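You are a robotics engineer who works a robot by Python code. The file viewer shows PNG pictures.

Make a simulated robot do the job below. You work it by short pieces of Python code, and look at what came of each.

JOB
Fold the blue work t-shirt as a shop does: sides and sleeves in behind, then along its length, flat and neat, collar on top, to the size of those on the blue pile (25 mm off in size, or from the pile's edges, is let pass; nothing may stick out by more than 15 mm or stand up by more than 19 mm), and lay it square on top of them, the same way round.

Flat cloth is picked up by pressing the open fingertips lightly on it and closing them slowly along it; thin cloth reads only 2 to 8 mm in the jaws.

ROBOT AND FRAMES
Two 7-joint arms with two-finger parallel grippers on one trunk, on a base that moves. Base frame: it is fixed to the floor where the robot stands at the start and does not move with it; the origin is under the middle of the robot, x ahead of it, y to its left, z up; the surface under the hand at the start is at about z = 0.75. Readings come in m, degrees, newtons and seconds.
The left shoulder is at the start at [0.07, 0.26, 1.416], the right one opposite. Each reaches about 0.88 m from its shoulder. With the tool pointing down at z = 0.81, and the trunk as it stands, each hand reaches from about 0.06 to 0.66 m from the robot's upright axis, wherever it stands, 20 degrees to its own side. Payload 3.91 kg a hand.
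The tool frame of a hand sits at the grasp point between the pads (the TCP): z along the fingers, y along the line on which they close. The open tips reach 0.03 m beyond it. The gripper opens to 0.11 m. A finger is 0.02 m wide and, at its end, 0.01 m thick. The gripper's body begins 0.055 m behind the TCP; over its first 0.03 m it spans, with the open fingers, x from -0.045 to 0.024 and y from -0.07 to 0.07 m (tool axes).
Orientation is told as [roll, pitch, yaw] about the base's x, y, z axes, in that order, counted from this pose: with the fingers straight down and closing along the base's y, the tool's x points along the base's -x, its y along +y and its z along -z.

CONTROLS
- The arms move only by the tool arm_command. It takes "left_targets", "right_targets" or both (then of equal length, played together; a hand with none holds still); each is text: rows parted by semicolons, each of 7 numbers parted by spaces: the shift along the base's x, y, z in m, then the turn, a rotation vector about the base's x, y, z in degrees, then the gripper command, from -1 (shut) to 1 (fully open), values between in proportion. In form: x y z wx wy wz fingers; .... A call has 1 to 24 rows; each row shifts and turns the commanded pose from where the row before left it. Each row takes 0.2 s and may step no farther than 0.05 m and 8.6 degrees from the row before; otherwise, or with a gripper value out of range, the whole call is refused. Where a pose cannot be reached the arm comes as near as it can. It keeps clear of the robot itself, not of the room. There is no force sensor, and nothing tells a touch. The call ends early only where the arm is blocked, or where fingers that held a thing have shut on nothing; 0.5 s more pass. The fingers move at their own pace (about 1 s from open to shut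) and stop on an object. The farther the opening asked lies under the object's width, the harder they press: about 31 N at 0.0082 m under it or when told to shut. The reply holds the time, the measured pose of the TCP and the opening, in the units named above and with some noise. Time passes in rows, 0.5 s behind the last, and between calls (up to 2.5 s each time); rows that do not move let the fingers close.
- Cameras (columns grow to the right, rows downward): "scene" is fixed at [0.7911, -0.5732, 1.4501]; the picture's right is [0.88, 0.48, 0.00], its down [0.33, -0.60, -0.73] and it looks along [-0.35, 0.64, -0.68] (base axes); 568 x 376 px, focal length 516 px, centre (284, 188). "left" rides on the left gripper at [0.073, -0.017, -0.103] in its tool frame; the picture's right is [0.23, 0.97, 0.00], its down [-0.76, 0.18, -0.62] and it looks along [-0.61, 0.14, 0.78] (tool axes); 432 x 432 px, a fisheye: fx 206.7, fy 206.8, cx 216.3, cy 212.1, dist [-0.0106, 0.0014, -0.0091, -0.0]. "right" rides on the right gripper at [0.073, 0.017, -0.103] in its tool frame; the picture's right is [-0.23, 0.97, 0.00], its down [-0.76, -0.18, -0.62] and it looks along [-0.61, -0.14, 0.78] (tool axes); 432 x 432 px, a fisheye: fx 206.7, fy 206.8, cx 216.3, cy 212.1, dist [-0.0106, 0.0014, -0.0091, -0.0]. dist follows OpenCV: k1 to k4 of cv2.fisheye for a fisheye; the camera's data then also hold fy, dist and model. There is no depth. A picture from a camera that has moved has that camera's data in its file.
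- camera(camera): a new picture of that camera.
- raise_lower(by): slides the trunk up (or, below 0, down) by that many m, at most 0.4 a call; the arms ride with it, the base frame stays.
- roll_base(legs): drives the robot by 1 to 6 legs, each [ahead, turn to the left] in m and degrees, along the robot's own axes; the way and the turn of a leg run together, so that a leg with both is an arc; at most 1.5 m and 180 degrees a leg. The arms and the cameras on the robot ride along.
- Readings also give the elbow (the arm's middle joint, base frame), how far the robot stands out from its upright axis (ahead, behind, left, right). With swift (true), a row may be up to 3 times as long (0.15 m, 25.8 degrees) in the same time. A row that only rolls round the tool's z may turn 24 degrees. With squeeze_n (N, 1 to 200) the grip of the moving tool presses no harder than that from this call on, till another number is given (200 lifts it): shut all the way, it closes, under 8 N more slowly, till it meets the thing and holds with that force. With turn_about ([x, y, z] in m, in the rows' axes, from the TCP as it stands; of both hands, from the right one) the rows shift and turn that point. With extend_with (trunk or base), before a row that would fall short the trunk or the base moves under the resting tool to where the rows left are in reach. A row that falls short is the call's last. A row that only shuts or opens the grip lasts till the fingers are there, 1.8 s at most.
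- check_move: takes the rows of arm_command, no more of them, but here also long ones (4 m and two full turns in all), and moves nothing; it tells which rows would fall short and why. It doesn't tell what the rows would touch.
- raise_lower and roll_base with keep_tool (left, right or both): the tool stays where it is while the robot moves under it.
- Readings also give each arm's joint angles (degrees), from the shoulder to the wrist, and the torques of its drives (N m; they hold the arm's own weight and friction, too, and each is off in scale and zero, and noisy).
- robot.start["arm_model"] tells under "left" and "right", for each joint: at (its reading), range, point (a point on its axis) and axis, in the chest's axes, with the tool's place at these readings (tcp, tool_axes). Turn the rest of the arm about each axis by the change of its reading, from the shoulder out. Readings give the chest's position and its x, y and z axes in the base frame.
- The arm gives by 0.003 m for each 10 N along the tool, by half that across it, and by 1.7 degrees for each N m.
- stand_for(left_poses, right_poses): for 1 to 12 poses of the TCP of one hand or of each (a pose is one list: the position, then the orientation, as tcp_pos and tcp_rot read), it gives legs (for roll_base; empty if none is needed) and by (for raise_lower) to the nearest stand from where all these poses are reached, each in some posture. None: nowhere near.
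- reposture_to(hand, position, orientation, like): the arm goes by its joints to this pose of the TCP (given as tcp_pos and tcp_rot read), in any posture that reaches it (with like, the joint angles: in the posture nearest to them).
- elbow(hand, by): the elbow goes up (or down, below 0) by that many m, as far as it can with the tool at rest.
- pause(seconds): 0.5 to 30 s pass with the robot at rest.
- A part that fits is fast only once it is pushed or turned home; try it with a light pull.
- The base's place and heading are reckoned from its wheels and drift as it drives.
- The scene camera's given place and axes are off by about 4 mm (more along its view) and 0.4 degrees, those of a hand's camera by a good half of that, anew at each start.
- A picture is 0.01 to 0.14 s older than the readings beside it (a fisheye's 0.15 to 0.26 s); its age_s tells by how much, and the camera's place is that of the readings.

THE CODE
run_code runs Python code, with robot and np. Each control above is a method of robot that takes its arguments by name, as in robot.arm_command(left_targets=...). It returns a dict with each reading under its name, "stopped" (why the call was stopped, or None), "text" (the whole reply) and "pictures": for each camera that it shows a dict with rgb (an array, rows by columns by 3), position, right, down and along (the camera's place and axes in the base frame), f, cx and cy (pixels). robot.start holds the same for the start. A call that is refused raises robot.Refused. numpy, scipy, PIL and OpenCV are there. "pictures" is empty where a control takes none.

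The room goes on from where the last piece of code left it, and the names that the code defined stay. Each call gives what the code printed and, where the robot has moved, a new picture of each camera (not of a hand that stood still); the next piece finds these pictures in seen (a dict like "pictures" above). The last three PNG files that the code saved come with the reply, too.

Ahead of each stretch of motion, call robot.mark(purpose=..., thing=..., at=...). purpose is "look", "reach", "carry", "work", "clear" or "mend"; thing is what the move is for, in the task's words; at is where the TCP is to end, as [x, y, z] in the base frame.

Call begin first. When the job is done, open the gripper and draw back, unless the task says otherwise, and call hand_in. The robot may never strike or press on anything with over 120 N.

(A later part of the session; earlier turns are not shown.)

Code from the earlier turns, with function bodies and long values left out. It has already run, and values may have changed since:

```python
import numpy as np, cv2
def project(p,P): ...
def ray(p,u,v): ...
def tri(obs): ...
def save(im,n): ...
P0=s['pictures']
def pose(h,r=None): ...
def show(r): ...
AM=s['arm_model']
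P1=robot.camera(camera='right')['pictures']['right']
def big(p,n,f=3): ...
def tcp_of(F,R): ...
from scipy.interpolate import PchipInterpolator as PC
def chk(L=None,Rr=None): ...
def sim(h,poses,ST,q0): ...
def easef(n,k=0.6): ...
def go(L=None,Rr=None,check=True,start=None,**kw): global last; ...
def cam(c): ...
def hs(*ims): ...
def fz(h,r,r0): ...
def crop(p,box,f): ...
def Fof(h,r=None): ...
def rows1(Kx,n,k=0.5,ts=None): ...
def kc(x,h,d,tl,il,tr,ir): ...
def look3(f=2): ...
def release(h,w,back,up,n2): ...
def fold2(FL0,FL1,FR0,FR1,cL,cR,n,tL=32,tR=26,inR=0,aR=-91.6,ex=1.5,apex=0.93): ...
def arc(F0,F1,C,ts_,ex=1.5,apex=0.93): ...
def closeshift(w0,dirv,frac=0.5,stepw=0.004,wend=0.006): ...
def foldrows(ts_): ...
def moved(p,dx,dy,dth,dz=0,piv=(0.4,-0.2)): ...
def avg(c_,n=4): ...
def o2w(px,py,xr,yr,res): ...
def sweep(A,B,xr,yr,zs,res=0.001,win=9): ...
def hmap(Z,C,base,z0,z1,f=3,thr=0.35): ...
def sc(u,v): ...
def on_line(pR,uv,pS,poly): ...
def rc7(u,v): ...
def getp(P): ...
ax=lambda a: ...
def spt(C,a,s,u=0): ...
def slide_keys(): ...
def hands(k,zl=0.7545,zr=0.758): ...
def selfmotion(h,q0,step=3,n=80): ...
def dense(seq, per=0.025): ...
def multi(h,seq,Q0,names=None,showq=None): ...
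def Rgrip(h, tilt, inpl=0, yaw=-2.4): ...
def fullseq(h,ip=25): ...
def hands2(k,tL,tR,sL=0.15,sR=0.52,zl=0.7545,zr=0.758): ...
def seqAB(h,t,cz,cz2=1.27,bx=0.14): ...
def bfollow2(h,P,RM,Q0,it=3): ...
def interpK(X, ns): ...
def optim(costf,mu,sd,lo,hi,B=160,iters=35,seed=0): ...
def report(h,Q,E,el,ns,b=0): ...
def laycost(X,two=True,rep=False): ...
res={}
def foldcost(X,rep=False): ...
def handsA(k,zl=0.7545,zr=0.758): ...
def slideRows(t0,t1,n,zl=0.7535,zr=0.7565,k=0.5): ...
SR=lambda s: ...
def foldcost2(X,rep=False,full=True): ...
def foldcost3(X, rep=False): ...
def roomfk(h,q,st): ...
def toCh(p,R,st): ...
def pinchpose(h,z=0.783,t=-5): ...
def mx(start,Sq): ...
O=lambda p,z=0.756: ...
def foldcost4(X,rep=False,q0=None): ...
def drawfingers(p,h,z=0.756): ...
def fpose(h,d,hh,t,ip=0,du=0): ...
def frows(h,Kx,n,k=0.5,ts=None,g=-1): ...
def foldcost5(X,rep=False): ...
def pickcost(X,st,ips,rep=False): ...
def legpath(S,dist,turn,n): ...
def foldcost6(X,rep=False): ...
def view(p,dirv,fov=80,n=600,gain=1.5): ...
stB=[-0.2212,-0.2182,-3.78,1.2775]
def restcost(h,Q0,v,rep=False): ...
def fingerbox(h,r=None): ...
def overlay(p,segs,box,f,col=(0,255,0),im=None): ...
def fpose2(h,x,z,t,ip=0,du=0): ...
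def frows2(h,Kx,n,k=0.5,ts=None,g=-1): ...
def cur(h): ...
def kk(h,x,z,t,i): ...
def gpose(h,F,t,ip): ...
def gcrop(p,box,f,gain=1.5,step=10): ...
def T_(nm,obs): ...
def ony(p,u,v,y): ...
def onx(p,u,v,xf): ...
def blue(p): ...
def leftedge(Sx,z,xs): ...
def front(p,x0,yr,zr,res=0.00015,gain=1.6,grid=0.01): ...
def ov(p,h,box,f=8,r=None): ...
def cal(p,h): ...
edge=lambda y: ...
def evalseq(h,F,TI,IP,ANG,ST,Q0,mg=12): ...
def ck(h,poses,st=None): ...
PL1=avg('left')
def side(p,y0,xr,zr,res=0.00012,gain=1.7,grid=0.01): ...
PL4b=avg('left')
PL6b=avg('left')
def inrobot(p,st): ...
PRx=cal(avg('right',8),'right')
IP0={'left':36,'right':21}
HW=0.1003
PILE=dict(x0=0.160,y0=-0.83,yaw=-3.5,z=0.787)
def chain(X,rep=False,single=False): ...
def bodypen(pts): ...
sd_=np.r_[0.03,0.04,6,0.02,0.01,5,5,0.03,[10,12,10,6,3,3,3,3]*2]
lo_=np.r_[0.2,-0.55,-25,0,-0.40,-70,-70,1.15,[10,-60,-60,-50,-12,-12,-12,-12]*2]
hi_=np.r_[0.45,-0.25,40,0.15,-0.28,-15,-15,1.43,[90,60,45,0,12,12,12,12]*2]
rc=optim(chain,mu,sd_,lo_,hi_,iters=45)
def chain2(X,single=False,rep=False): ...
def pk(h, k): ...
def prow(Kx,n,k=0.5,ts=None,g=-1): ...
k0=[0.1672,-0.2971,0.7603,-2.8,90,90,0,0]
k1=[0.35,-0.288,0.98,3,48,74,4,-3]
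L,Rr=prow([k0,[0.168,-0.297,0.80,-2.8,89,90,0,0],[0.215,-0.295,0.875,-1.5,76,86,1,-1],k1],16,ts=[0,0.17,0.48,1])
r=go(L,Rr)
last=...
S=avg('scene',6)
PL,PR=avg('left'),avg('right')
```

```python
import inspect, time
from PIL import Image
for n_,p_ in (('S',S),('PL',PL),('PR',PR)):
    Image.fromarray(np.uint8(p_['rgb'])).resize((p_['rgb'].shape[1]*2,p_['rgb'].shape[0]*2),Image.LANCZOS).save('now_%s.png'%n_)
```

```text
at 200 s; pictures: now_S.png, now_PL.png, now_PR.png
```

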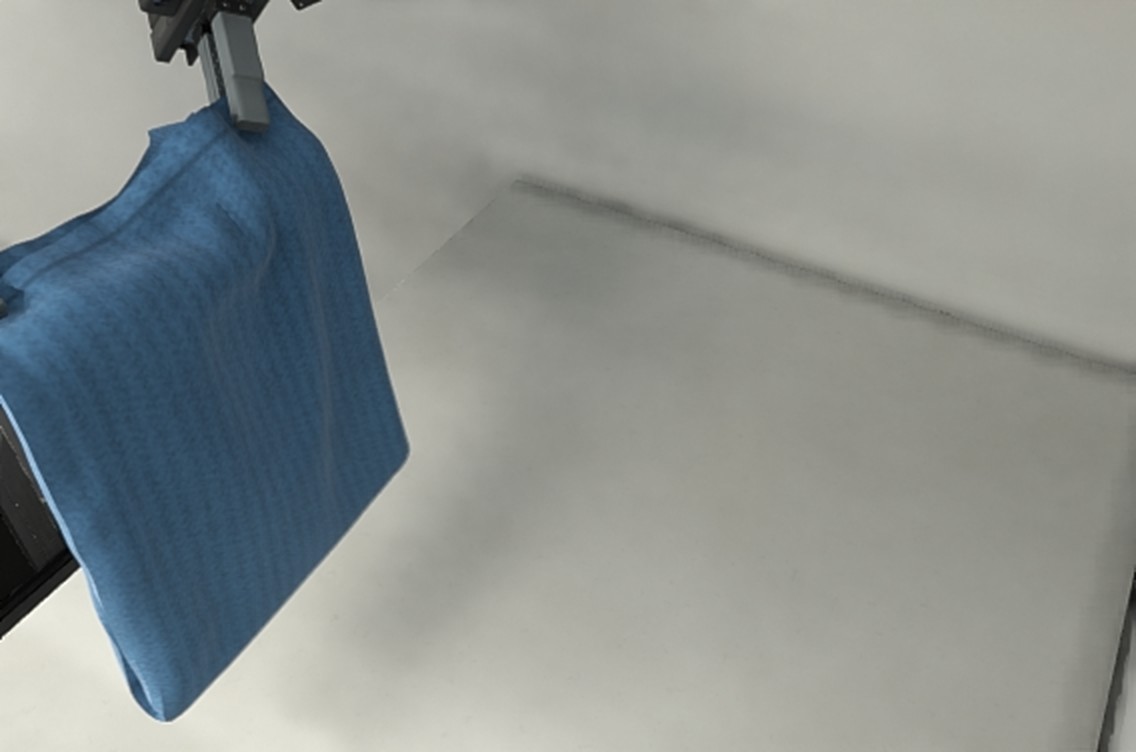

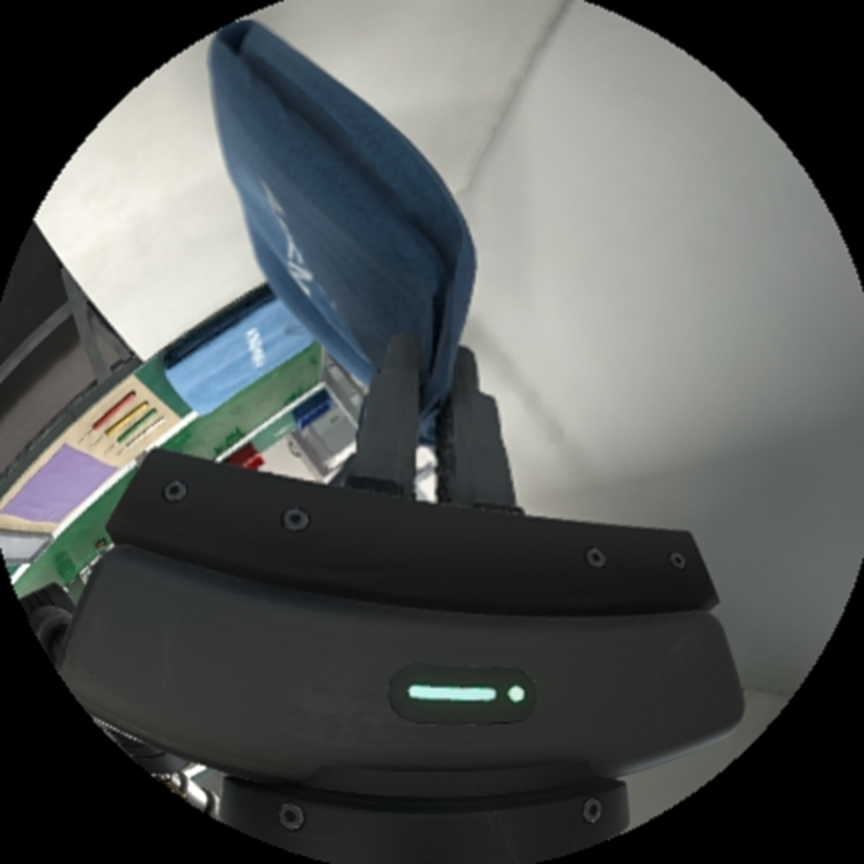

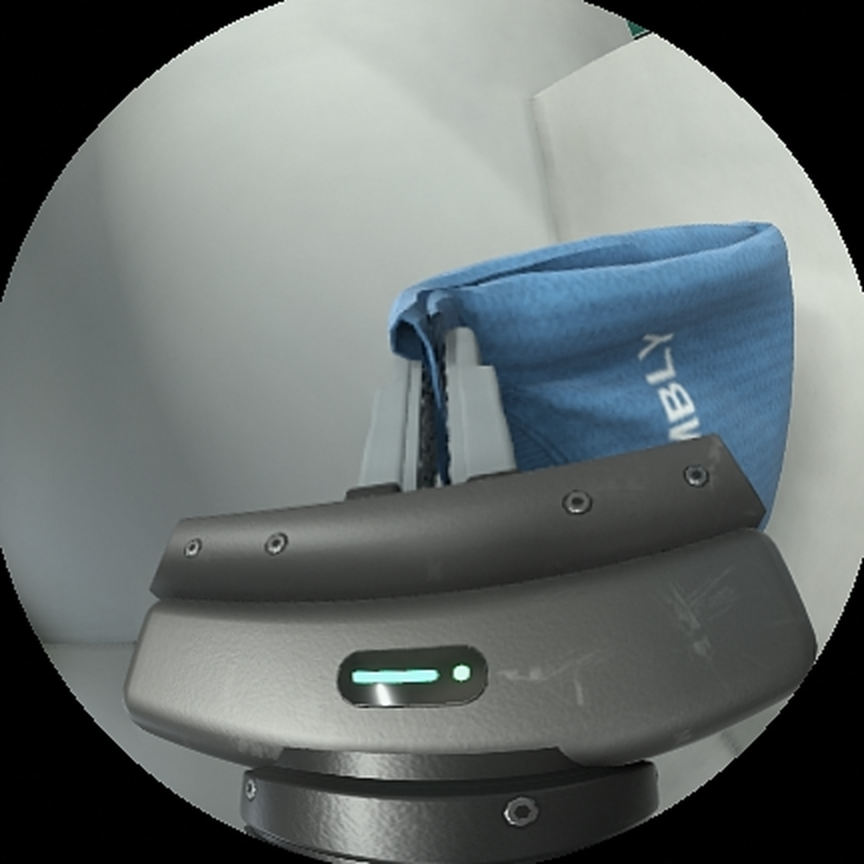

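```python
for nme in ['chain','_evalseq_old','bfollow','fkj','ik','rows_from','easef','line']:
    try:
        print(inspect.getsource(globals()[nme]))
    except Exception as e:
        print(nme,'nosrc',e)
print(res.keys())
for k_ in [('chain2',False),('chain2',True)]:
    print(k_,res[k_][0]);chain2(res[k_][1][None],k_[1],True)
print(AM['left']['range'],AM['right']['range'])
big(P0,'p0.png',2);big(P1,'p1.png',2)
```

```text
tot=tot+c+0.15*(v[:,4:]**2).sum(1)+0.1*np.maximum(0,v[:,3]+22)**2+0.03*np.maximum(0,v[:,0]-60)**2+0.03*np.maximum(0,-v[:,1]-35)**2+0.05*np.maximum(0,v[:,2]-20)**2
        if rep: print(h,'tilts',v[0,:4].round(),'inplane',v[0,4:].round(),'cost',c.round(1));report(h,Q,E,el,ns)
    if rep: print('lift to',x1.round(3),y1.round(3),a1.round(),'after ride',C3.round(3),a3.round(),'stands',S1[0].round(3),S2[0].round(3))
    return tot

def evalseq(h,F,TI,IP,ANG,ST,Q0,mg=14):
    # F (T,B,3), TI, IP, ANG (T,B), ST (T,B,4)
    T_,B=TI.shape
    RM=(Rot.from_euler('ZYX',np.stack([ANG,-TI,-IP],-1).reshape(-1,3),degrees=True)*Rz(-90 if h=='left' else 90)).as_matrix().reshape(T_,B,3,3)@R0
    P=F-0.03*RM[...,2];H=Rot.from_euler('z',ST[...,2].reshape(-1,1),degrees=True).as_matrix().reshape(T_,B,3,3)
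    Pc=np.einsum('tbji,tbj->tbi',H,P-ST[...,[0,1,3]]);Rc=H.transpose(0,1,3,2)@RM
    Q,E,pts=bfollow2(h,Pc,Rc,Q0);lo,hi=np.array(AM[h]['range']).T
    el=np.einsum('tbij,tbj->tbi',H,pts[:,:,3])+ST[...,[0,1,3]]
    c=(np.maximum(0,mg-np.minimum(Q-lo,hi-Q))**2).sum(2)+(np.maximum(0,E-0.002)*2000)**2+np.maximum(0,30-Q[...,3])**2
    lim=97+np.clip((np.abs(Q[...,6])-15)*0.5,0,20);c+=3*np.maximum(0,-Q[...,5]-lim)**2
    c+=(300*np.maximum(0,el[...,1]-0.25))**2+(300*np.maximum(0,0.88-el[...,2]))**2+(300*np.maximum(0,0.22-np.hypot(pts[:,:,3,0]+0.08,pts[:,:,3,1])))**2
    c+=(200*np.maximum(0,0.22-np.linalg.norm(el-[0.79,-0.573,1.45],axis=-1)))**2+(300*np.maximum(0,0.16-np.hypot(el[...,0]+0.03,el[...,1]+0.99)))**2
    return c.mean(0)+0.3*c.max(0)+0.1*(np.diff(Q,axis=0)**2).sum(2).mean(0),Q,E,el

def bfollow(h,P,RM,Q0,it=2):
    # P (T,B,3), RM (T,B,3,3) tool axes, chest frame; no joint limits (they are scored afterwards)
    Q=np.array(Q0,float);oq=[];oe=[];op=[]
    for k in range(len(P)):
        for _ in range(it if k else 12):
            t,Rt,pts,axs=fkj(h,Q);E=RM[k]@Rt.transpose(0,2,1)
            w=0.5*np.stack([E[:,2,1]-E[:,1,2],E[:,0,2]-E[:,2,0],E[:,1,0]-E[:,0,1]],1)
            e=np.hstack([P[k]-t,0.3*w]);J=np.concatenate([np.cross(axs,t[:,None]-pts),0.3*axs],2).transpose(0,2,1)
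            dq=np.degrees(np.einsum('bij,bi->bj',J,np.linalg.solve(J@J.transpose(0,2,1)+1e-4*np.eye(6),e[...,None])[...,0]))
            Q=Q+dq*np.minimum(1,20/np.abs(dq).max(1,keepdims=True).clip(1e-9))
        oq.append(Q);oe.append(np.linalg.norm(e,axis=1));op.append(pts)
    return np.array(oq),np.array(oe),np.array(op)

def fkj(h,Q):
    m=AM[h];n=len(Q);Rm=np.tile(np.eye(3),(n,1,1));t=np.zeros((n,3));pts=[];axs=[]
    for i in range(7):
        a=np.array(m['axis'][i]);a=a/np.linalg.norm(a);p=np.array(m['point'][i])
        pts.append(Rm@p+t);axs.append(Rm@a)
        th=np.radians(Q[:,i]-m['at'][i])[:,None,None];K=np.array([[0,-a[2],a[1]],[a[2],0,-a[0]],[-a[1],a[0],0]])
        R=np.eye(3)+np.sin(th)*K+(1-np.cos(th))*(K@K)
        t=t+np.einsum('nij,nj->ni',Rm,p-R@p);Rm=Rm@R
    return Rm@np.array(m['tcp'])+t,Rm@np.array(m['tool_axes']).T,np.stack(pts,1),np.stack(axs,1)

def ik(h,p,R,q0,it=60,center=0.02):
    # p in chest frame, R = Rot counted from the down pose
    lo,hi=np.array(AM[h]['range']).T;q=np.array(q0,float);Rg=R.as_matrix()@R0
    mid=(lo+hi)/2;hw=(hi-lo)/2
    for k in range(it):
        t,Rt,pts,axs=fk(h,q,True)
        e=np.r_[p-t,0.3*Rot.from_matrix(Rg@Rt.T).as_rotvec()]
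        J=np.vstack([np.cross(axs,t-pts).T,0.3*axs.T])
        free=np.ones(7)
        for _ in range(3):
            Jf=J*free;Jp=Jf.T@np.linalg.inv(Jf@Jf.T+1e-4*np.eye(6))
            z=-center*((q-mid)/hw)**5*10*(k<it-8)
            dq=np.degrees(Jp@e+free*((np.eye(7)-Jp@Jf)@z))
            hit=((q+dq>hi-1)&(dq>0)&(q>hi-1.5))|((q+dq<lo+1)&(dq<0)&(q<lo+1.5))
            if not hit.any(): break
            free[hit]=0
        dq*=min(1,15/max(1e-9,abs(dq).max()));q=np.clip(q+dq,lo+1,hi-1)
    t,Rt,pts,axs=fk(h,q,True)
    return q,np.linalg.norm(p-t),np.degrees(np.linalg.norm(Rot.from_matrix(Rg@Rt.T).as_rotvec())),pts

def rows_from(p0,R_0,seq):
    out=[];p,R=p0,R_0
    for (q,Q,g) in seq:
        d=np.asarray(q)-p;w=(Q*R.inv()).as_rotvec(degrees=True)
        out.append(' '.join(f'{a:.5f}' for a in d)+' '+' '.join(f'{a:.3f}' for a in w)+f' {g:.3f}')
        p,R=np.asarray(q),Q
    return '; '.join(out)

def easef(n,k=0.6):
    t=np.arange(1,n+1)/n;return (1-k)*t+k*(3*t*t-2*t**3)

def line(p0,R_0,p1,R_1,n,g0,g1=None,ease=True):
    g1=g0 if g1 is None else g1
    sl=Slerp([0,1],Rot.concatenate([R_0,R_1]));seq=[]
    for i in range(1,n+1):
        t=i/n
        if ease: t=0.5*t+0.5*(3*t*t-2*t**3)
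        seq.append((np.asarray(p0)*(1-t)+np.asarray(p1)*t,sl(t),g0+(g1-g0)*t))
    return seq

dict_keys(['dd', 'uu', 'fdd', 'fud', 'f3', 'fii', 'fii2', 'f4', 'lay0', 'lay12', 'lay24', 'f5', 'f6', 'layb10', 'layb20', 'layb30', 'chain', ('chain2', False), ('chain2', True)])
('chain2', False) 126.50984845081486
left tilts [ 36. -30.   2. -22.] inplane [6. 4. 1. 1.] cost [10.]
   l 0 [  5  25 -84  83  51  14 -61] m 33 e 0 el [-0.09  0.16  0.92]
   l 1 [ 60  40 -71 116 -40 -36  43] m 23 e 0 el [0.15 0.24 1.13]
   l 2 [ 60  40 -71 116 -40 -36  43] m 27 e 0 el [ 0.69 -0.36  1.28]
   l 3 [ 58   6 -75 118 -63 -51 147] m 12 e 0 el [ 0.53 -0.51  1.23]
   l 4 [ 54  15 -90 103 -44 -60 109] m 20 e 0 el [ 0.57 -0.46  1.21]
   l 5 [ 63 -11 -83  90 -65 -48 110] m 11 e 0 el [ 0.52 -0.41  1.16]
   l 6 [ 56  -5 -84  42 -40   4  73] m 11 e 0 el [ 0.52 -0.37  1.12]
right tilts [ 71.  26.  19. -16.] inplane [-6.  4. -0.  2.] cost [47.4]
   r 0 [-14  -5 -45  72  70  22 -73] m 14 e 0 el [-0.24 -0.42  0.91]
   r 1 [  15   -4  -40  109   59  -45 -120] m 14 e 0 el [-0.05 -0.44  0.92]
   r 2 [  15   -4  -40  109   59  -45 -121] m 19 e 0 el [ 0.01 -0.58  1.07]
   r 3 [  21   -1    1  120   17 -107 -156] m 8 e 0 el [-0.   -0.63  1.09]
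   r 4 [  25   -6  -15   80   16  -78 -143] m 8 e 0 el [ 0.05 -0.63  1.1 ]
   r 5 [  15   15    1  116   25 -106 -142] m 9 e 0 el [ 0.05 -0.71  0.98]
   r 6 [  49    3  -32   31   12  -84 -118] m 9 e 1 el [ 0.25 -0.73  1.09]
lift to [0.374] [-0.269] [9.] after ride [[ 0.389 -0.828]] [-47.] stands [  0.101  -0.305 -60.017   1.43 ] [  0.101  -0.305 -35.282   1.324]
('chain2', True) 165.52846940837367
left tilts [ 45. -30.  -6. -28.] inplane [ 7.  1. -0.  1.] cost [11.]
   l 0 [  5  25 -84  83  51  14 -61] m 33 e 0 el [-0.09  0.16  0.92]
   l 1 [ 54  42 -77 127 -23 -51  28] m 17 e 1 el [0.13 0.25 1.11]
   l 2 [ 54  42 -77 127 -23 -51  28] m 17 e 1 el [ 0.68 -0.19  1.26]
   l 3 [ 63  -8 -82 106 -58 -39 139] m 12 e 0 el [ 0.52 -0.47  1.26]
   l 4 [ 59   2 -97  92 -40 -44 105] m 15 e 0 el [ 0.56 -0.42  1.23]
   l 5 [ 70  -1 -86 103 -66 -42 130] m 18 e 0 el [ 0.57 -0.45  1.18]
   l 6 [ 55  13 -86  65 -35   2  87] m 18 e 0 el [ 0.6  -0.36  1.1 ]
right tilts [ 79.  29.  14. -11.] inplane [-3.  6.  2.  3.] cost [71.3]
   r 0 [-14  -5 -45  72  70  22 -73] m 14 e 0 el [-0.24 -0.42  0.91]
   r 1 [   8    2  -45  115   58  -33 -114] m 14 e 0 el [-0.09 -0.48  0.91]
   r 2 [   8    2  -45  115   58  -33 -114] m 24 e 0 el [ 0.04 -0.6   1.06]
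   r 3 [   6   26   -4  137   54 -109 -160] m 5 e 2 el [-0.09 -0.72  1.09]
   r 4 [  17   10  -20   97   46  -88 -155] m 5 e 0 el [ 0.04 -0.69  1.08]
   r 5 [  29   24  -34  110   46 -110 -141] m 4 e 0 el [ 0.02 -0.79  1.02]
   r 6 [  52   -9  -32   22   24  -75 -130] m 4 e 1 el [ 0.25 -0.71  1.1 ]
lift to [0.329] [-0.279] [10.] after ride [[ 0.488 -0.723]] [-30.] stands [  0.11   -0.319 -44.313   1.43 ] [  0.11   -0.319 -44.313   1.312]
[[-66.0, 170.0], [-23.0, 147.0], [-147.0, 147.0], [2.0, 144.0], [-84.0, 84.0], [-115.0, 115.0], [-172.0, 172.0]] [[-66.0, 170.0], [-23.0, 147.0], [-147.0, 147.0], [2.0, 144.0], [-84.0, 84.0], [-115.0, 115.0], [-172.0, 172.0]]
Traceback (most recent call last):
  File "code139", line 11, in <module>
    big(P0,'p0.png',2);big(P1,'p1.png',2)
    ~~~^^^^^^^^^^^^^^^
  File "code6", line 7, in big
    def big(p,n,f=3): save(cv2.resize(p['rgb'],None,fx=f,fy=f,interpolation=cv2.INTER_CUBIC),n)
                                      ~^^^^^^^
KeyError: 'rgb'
at 200 s; pictures: none, as the robot has not moved
```

```python
print(P0.keys(),P1.keys() if isinstance(P1,dict) else type(P1))
def bigany(P,n):
    if 'rgb' in P: big(P,n,2);print(n,P['position'])
    else:
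        ims=[cv2.resize(v['rgb'],None,fx=2,fy=2,interpolation=cv2.INTER_CUBIC) for k,v in P.items() if k!='scene'];save(hs(*ims),n);print(n,[(k,v['position']) for k,v in P.items()])
bigany(P0,'p0.png');bigany(P1,'p1.png')
```

```text
dict_keys(['scene', 'right', 'left']) dict_keys(['position', 'right', 'down', 'along', 'f', 'cx', 'cy', 'fy', 'dist', 'model', 'age_s', 'rgb'])
p0.png [('scene', array([ 0.7911, -0.5732,  1.4501])), ('right', array([ 0.4567, -0.3431,  1.1311])), ('left', array([0.5555, 0.0994, 1.1643]))]
p1.png [ 0.1859 -0.579   1.1815]
at 200 s; pictures: p0.png, p1.png
```

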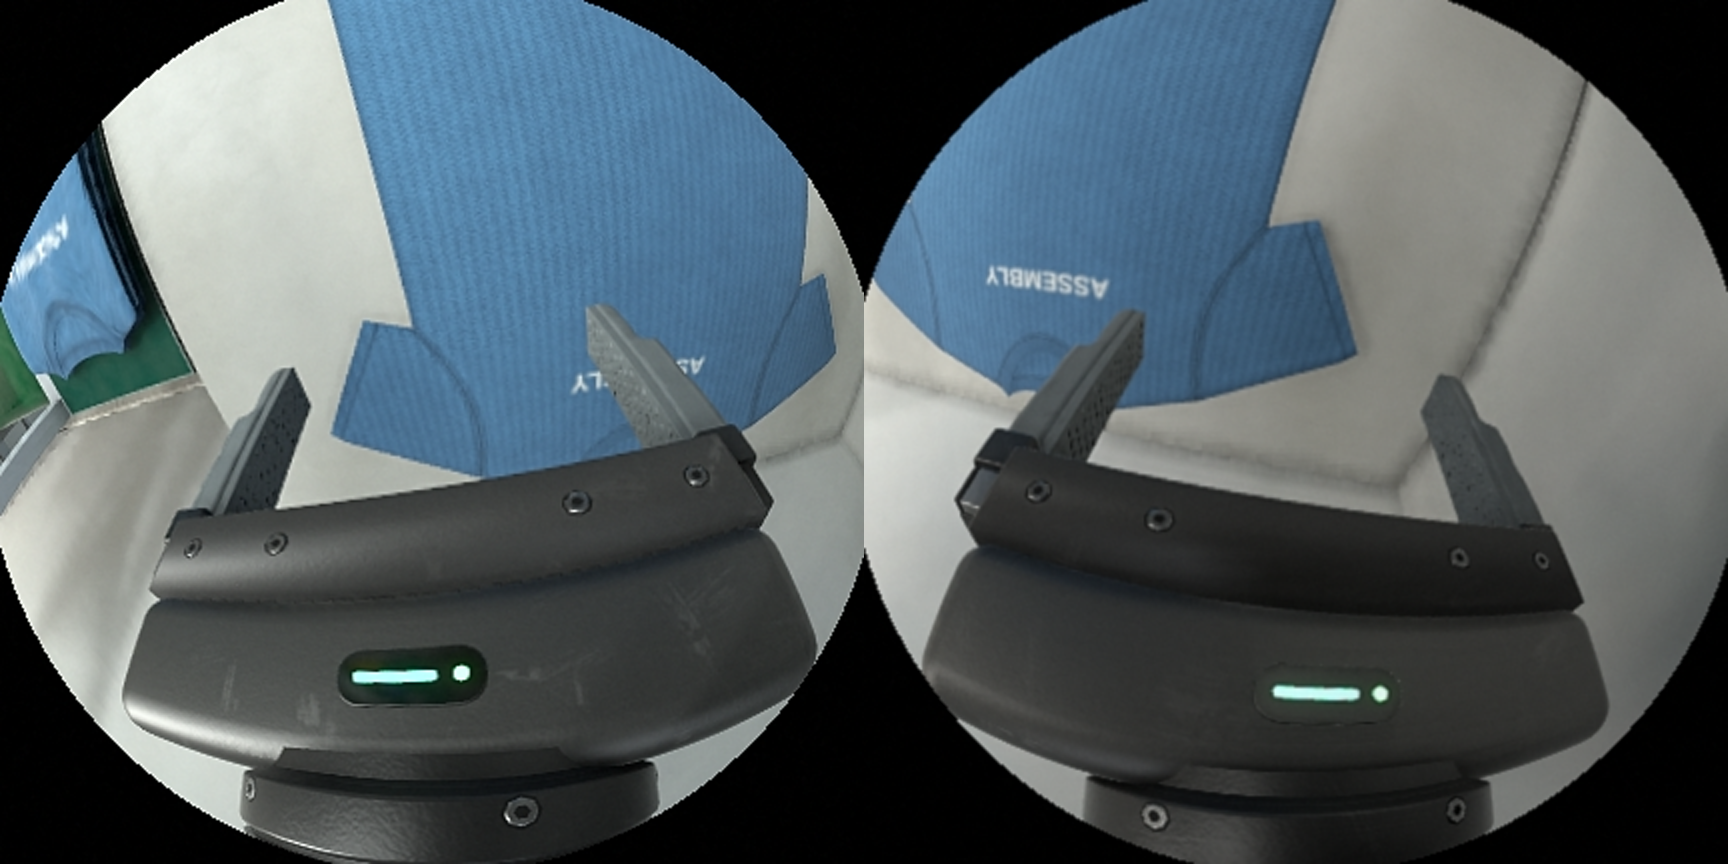

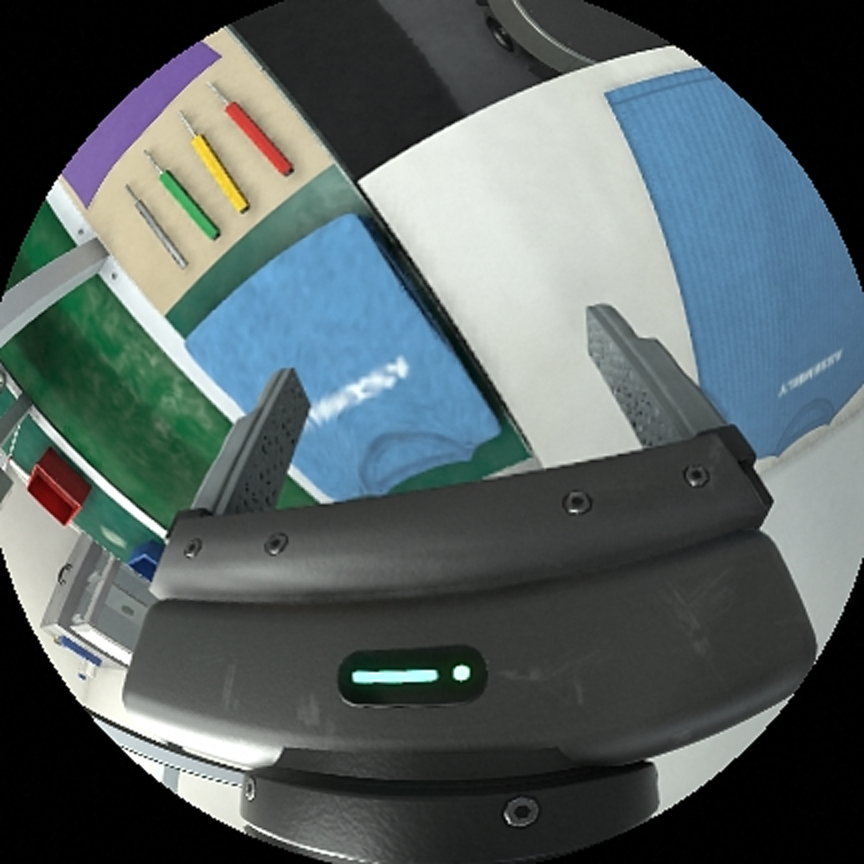

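```python
PL=avg('left',4);PR=avg('right',4)
segs=[]
for (x,y) in ((0.574,-1.013),(-0.015,-0.987)):
    zs=np.arange(0.75,2.0,0.05)
    segs+=[([x,y,a],[x,y,a+0.025]) for a in zs]
for z in (0.787,1.0,1.2,1.4):
    c=[np.r_[np.array([PILE['x0'],PILE['y0']])+s*ax(PILE['yaw'])+w*ax(PILE['yaw']+90),z] for s,w in ((0,.135),(.35,.135),(.35,-.135),(0,-.135))]
    for i in range(4):
        for t in np.arange(0,1,0.1): segs.append((c[i]+(c[(i+1)%4]-c[i])*t,c[i]+(c[(i+1)%4]-c[i])*(t+0.05)))
def ovl(p,segs,f=3,gain=1.3):
    im=(255*(crop(p,(0,0,432,432),f)/255.)**(1/gain)).astype(np.uint8)
    for a,b in segs:
        u,v=project(p,np.array([a,b]))
        if u.min()<-500: continue
        pt=np.c_[(u+0.5)*f,(v+0.5)*f].round().astype(int);cv2.line(im,tuple(map(int,pt[0])),tuple(map(int,pt[1])),(255,0,255),1)
    return im
save(ovl(cal(PL,'left'),segs),'a.png')
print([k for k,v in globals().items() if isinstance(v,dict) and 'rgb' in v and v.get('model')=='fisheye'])
```

```text
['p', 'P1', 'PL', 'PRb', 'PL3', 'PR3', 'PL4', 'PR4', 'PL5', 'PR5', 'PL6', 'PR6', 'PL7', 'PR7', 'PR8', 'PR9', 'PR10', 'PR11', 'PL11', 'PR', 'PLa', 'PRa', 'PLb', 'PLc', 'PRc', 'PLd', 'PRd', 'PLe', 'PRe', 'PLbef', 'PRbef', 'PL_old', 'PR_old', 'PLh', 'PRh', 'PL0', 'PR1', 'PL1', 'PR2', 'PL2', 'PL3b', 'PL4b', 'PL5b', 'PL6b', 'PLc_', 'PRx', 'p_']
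at 200 s; pictures: a.png
```

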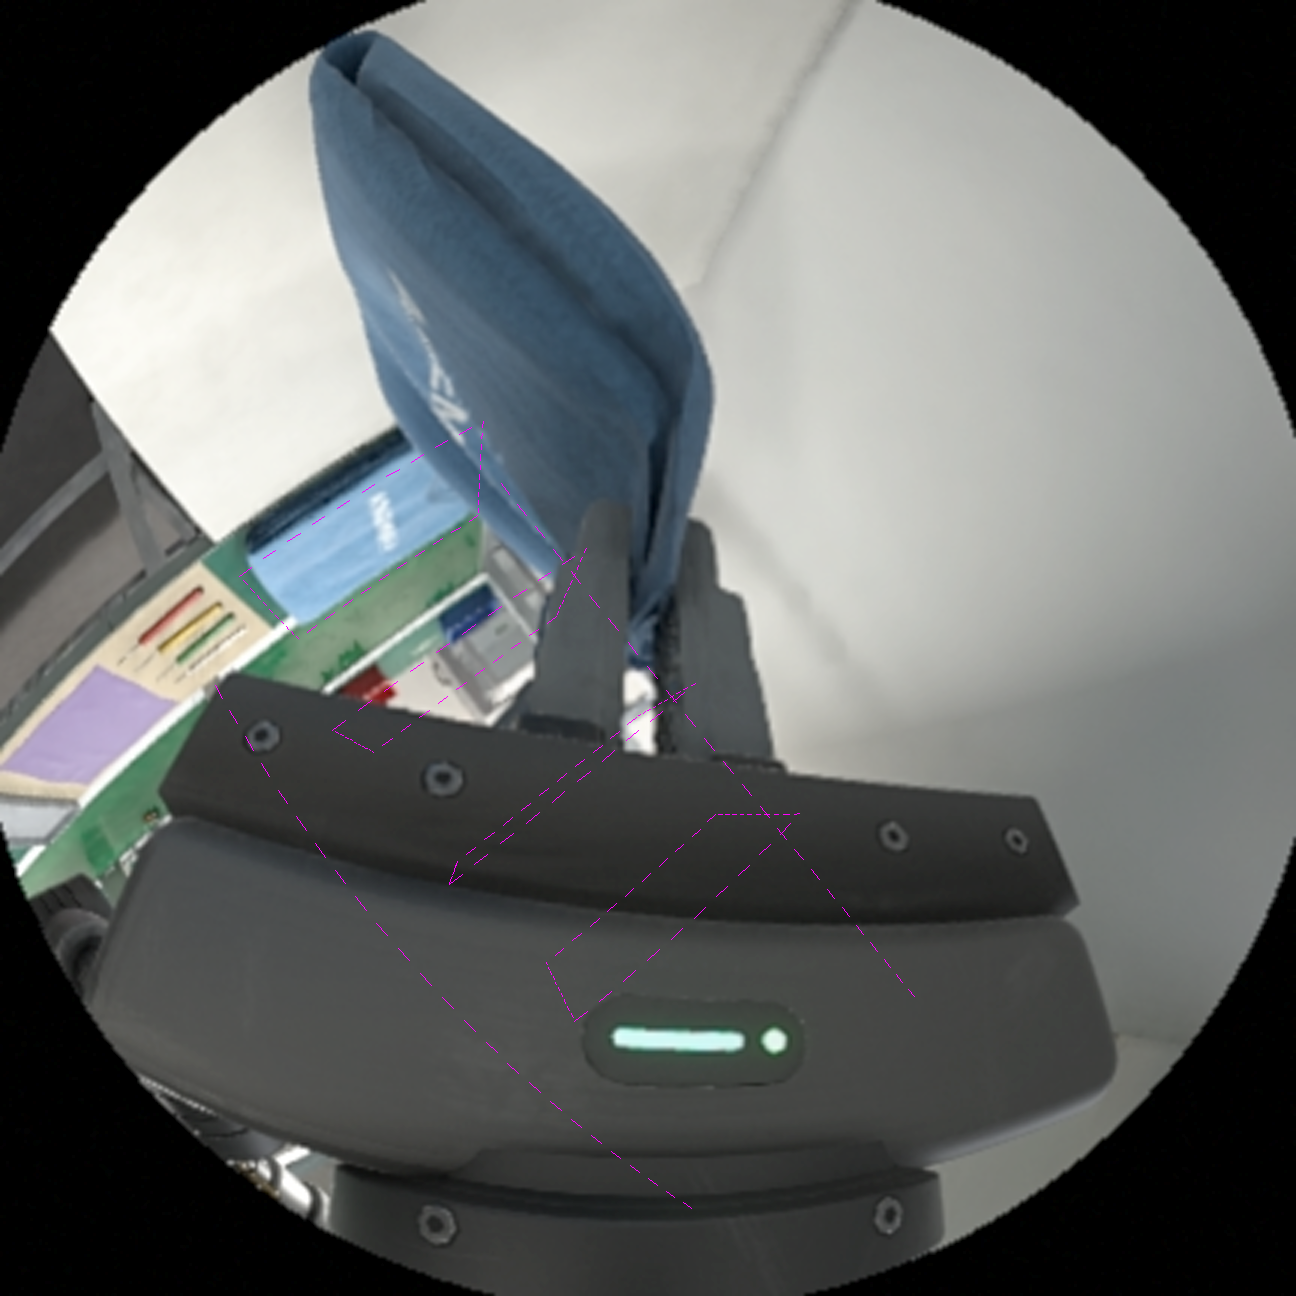

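```python
names=[k for k,v in globals().items() if isinstance(v,dict) and 'rgb' in v and v.get('model')=='fisheye']
pts=np.array([[x,y,z] for x in (0.0,0.2,0.4,0.574) for y in (-0.85,-1.0) for z in (1.15,1.3,1.45,1.6)])
for n_ in names:
    p_=globals()[n_];u,v=project(p_,pts);ok=(np.hypot(u-216,v-212)<225)&(u>0)&(u<432)&(v>0)&((v<235)|(u<45)|(u>400))
    if ok.sum(): print(n_,np.round(p_['position'],2),ok.sum(),pts[ok][:,2].max(),np.unique(pts[ok][:,0]))
```

```text
P1 [ 0.19 -0.58  1.18] 1 1.15 [0.2]
PL [ 0.29 -0.05  1.15] 2 1.15 [0.574]
PR3 [ 0.01 -0.41  0.74] 9 1.6 [0.4   0.574]
PL0 [0.04 0.02 0.74] 17 1.6 [0.2   0.4   0.574]
PR1 [ 0.01 -0.41  0.72] 5 1.6 [0.574]
PL1 [0.04 0.02 0.74] 17 1.6 [0.2   0.4   0.574]
PR2 [ 0.01 -0.42  0.72] 5 1.6 [0.574]
PL2 [0.04 0.02 0.74] 17 1.6 [0.2   0.4   0.574]
PL3b [0.04 0.02 0.74] 17 1.6 [0.2   0.4   0.574]
PL4b [ 0.12 -0.02  0.71] 16 1.6 [0.4   0.574]
PL5b [ 0.11 -0.06  0.72] 16 1.6 [0.4   0.574]
PL6b [ 0.11 -0.06  0.74] 16 1.6 [0.4   0.574]
PLc_ [ 0.11 -0.06  0.74] 16 1.6 [0.4   0.574]
PRx [ 0.01 -0.41  0.74] 10 1.6 [0.4   0.574]
p_ [ 0.01 -0.41  0.74] 10 1.6 [0.4   0.574]
at 200 s; pictures: none, as the robot has not moved
```

```python
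save(ovl(cal(PL1,'left'),segs,2,1.5),'a.png');save(ovl(cal(PL6b,'left'),segs,2,1.5),'b.png');save(ovl(cal(PRx,'right'),segs,2,1.5),'c.png')
```

```text
at 200 s; pictures: a.png, b.png, c.png
```

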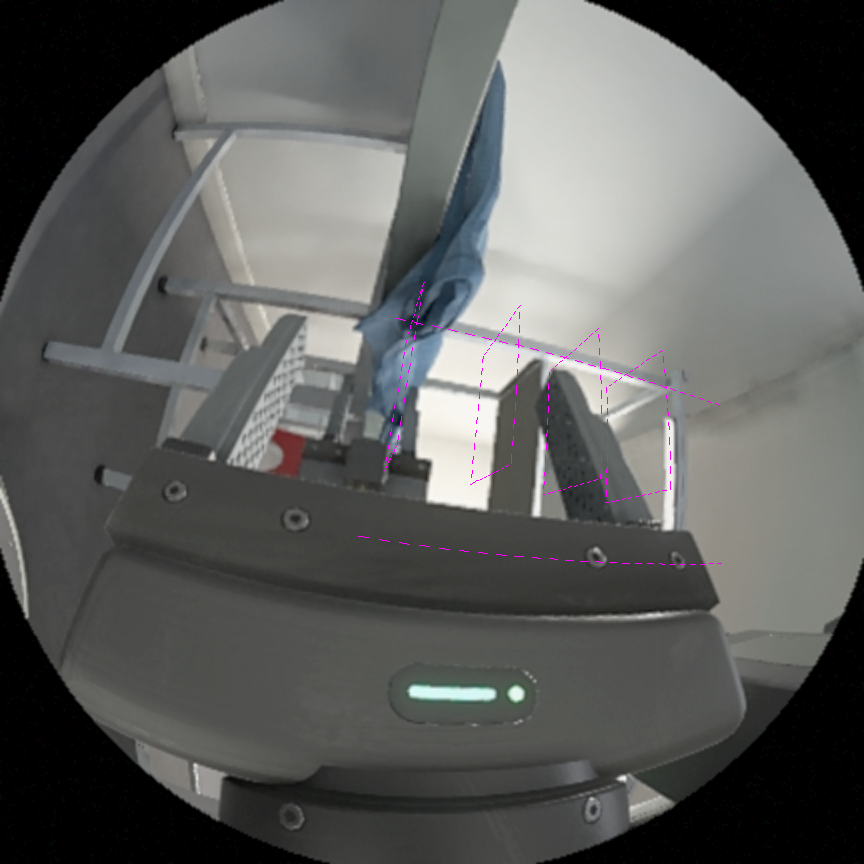

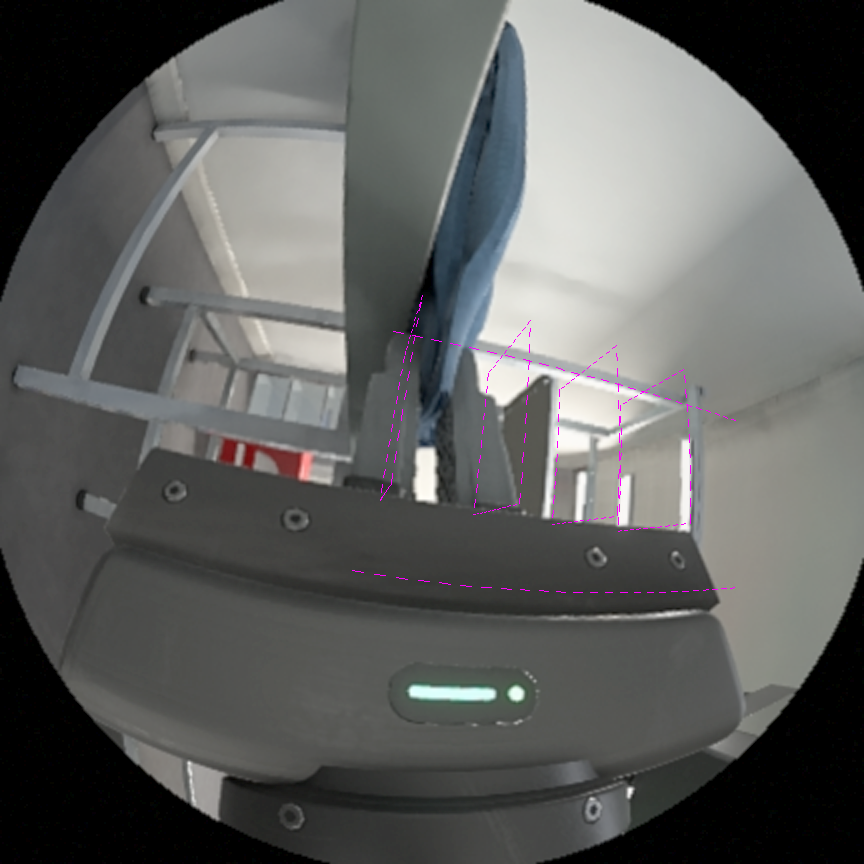

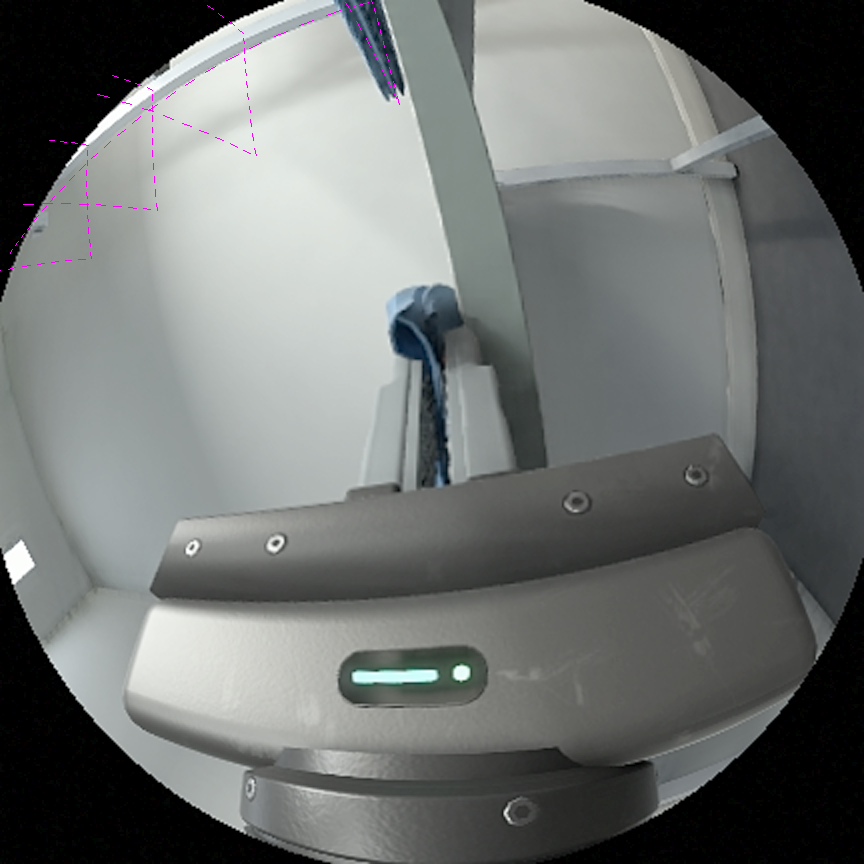

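```python
save(hs(gcrop(PL1,(220,150,360,280),6,1.3),gcrop(PL6b,(220,150,360,280),6,1.3)),'a.png')
save(hs(gcrop(PL4b,(220,150,360,280),6,1.3),gcrop(PRx,(0,0,140,130),6,1.0)),'b.png')
save(hs(gcrop(P1,(0,90,140,400),3,1.3),gcrop(P0['right'],(0,60,140,370),3,1.3)),'c.png')
```

```text
at 200 s; pictures: a.png, b.png, c.png
```

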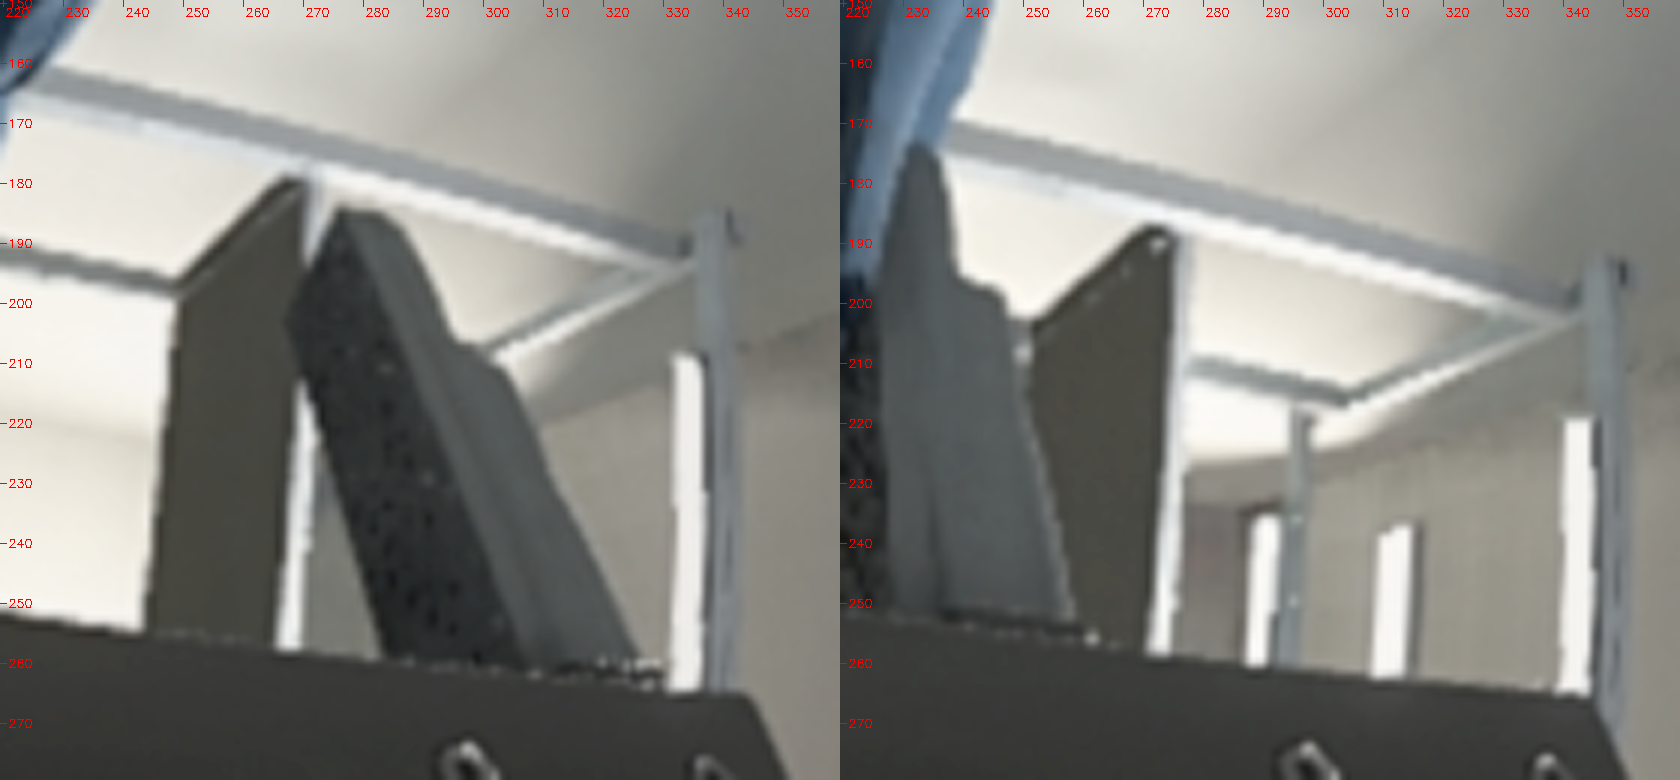

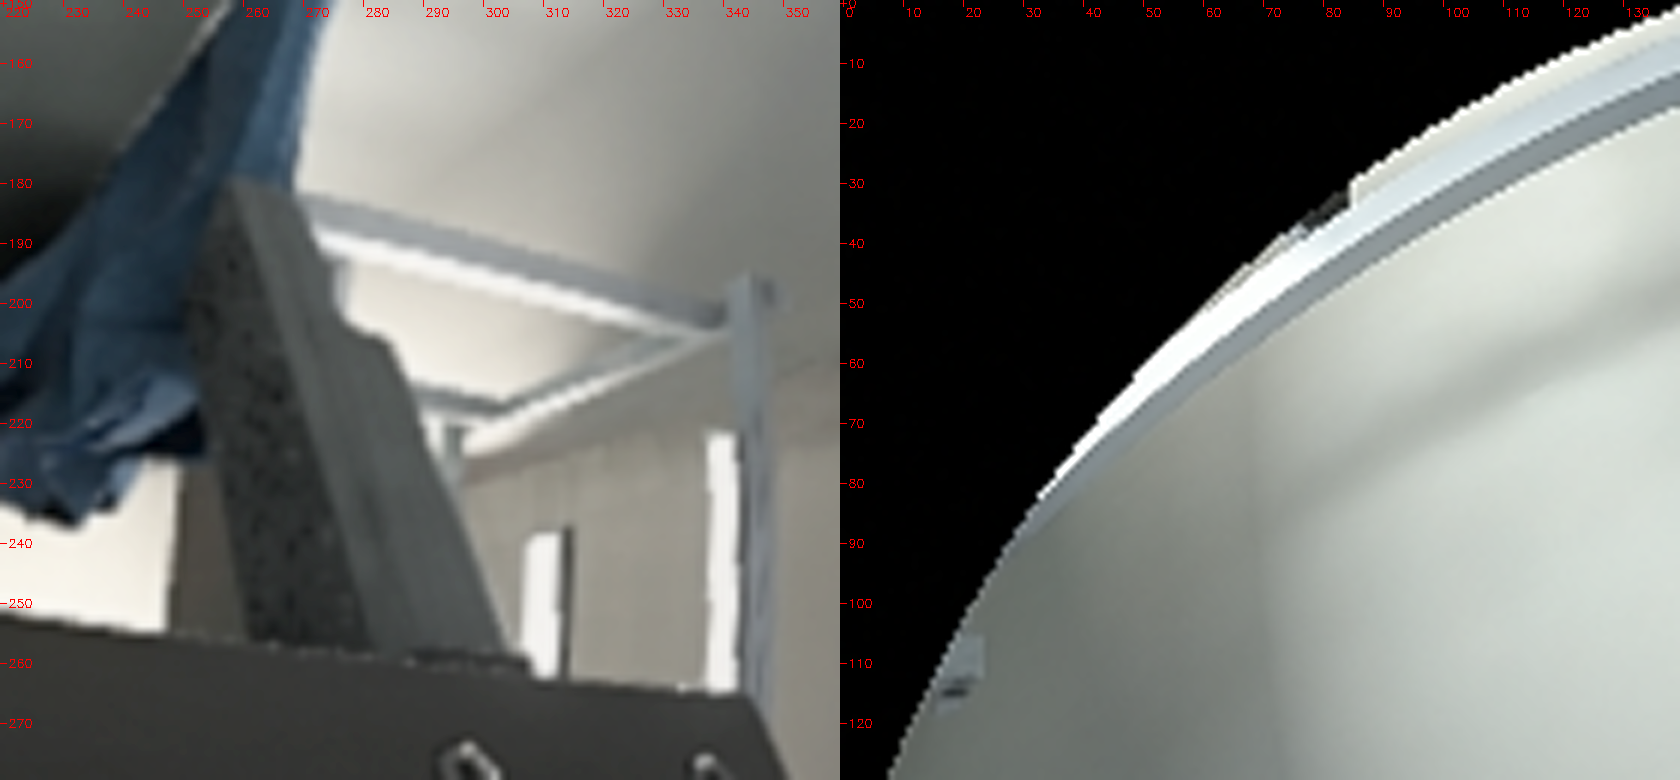

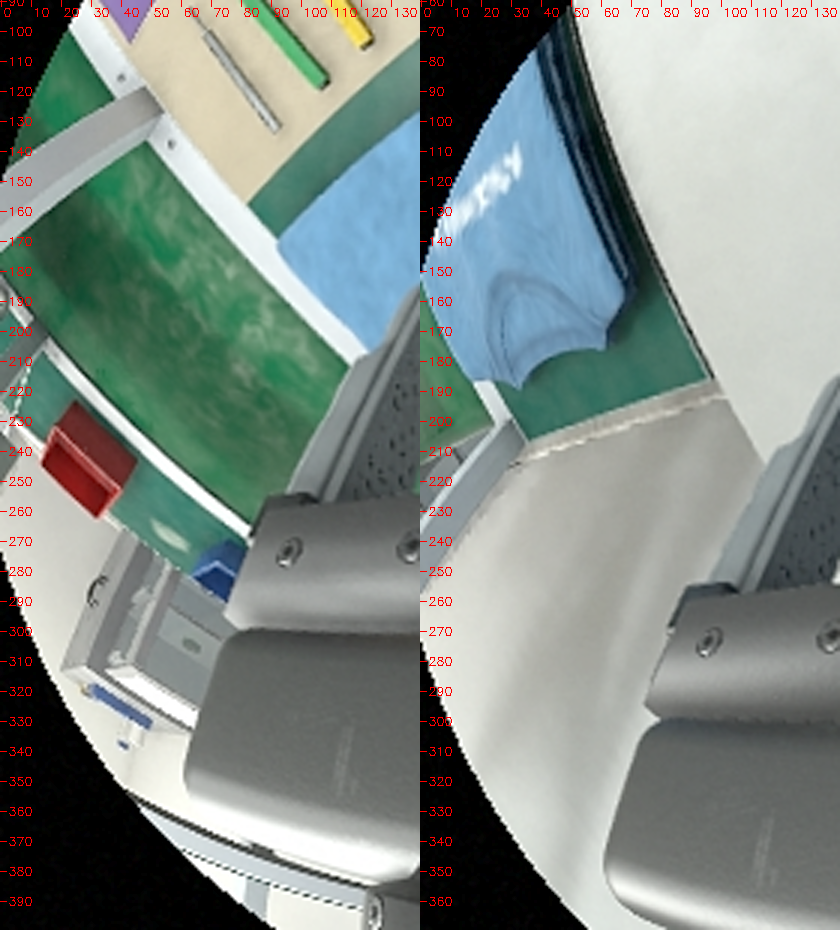

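```python
A_,B_,C_=cal(PL1,'left'),cal(PL6b,'left'),cal(PRx,'right')
def hitx(p,u,v,x0=0.557):
    d=ray(p,u,v);o=np.asarray(p['position']);t=(x0+0.06*(o[1]+0.996)-o[0])/(d[0]-0.06*d[1]);return (o+t*d).round(3)
for nm,obs in (('front low corner',[(A_,269.5,179),(B_,273.5,187.5)]),('front lip top',[(A_,273,180),(B_,277.5,188.5)]),('rear corner',[(A_,248.5,199),(B_,251,204)]),('lamp bar end',[(A_,337,184),(B_,346,192)]),('lamp end',[(A_,333,208.5),(B_,342,219)])):
    X,r_=tri(obs);print(nm,X.round(3),np.round(r_,4),[hitx(*o) for o in obs])
print('PRx',hitx(C_,84.5,32),hitx(C_,73,39),hitx(C_,22,110))
# post edges seen from both sides
def lineint(o1,o2):
    d1=ray(*o1)[:2];d2=ray(*o2)[:2];p1=np.asarray(o1[0]['position'])[:2];p2=np.asarray(o2[0]['position'])[:2]
    t=np.linalg.solve(np.c_[d1,-d2],p2-p1);return (p1+t[0]*d1).round(3)
print('post near corner',lineint((B_,277,184),(C_,85,39)),'left edge',lineint((B_,277,180),(C_,87,42)),'right',lineint((B_,277,188),(C_,84.5,34)))
for o in [(A_,266,257),(A_,269,257),(B_,271.5,257),(B_,274.5,257),(B_,273.5,190),(B_,277.5,190),(B_,272.5,225),(B_,276.5,225),(A_,244,254),(A_,248.5,200)]:
    print([ (np.asarray(o[0]['position'])+ray(*o)*(z-o[0]['position'][2])/ray(*o)[2]).round(3) for z in (1.22,1.25,1.28)])
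```

```text
front low corner [ 0.53  -0.981  1.166] [0.0026 0.0026] [array([ 0.555, -1.028,  1.189]), array([ 0.554, -1.038,  1.189])]
front lip top [ 0.531 -0.983  1.19 ] [0.0019 0.0019] [array([ 0.555, -1.029,  1.213]), array([ 0.554, -1.038,  1.214])]
rear corner [ 0.752 -2.019  1.386] [0.001 0.001] [array([ 0.533, -1.397,  1.186]), array([ 0.536, -1.352,  1.169])]
lamp bar end [ 0.581 -0.889  1.611] [0.0004 0.0004] [array([ 0.565, -0.863,  1.585]), array([ 0.565, -0.86 ,  1.581])]
lamp end [ 0.405 -0.872  1.55 ] [0.0007 0.0007] [array([ 0.544, -1.209,  1.858]), array([ 0.542, -1.252,  1.927])]
PRx [ 0.551 -1.088  1.203] [ 0.551 -1.097  1.268] [ 0.56  -0.952  1.676]
post near corner [ 0.614 -1.109] left edge [ 0.638 -1.104] right [ 0.598 -1.13 ]
[array([ 0.1  , -1.057,  1.22 ]), array([ 0.104, -1.124,  1.25 ]), array([ 0.108, -1.19 ,  1.28 ])]
[array([ 0.1  , -1.017,  1.22 ]), array([ 0.104, -1.081,  1.25 ]), array([ 0.108, -1.145,  1.28 ])]
[array([ 0.177, -1.056,  1.22 ]), array([ 0.181, -1.119,  1.25 ]), array([ 0.185, -1.182,  1.28 ])]
[array([ 0.176, -1.02 ,  1.22 ]), array([ 0.18 , -1.081,  1.25 ]), array([ 0.184, -1.142,  1.28 ])]
[array([ 0.569, -1.105,  1.22 ]), array([ 0.597, -1.171,  1.25 ]), array([ 0.626, -1.237,  1.28 ])]
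[array([ 0.55 , -1.049,  1.22 ]), array([ 0.578, -1.112,  1.25 ]), array([ 0.605, -1.174,  1.28 ])]
[array([ 0.354, -1.084,  1.22 ]), array([ 0.37 , -1.149,  1.25 ]), array([ 0.385, -1.214,  1.28 ])]
[array([ 0.346, -1.033,  1.22 ]), array([ 0.361, -1.095,  1.25 ]), array([ 0.376, -1.157,  1.28 ])]
[array([ 0.126, -1.461,  1.22 ]), array([ 0.131, -1.553,  1.25 ]), array([ 0.137, -1.644,  1.28 ])]
[array([ 0.561, -1.5  ,  1.22 ]), array([ 0.593, -1.594,  1.25 ]), array([ 0.626, -1.688,  1.28 ])]
at 200 s; pictures: none, as the robot has not moved
```

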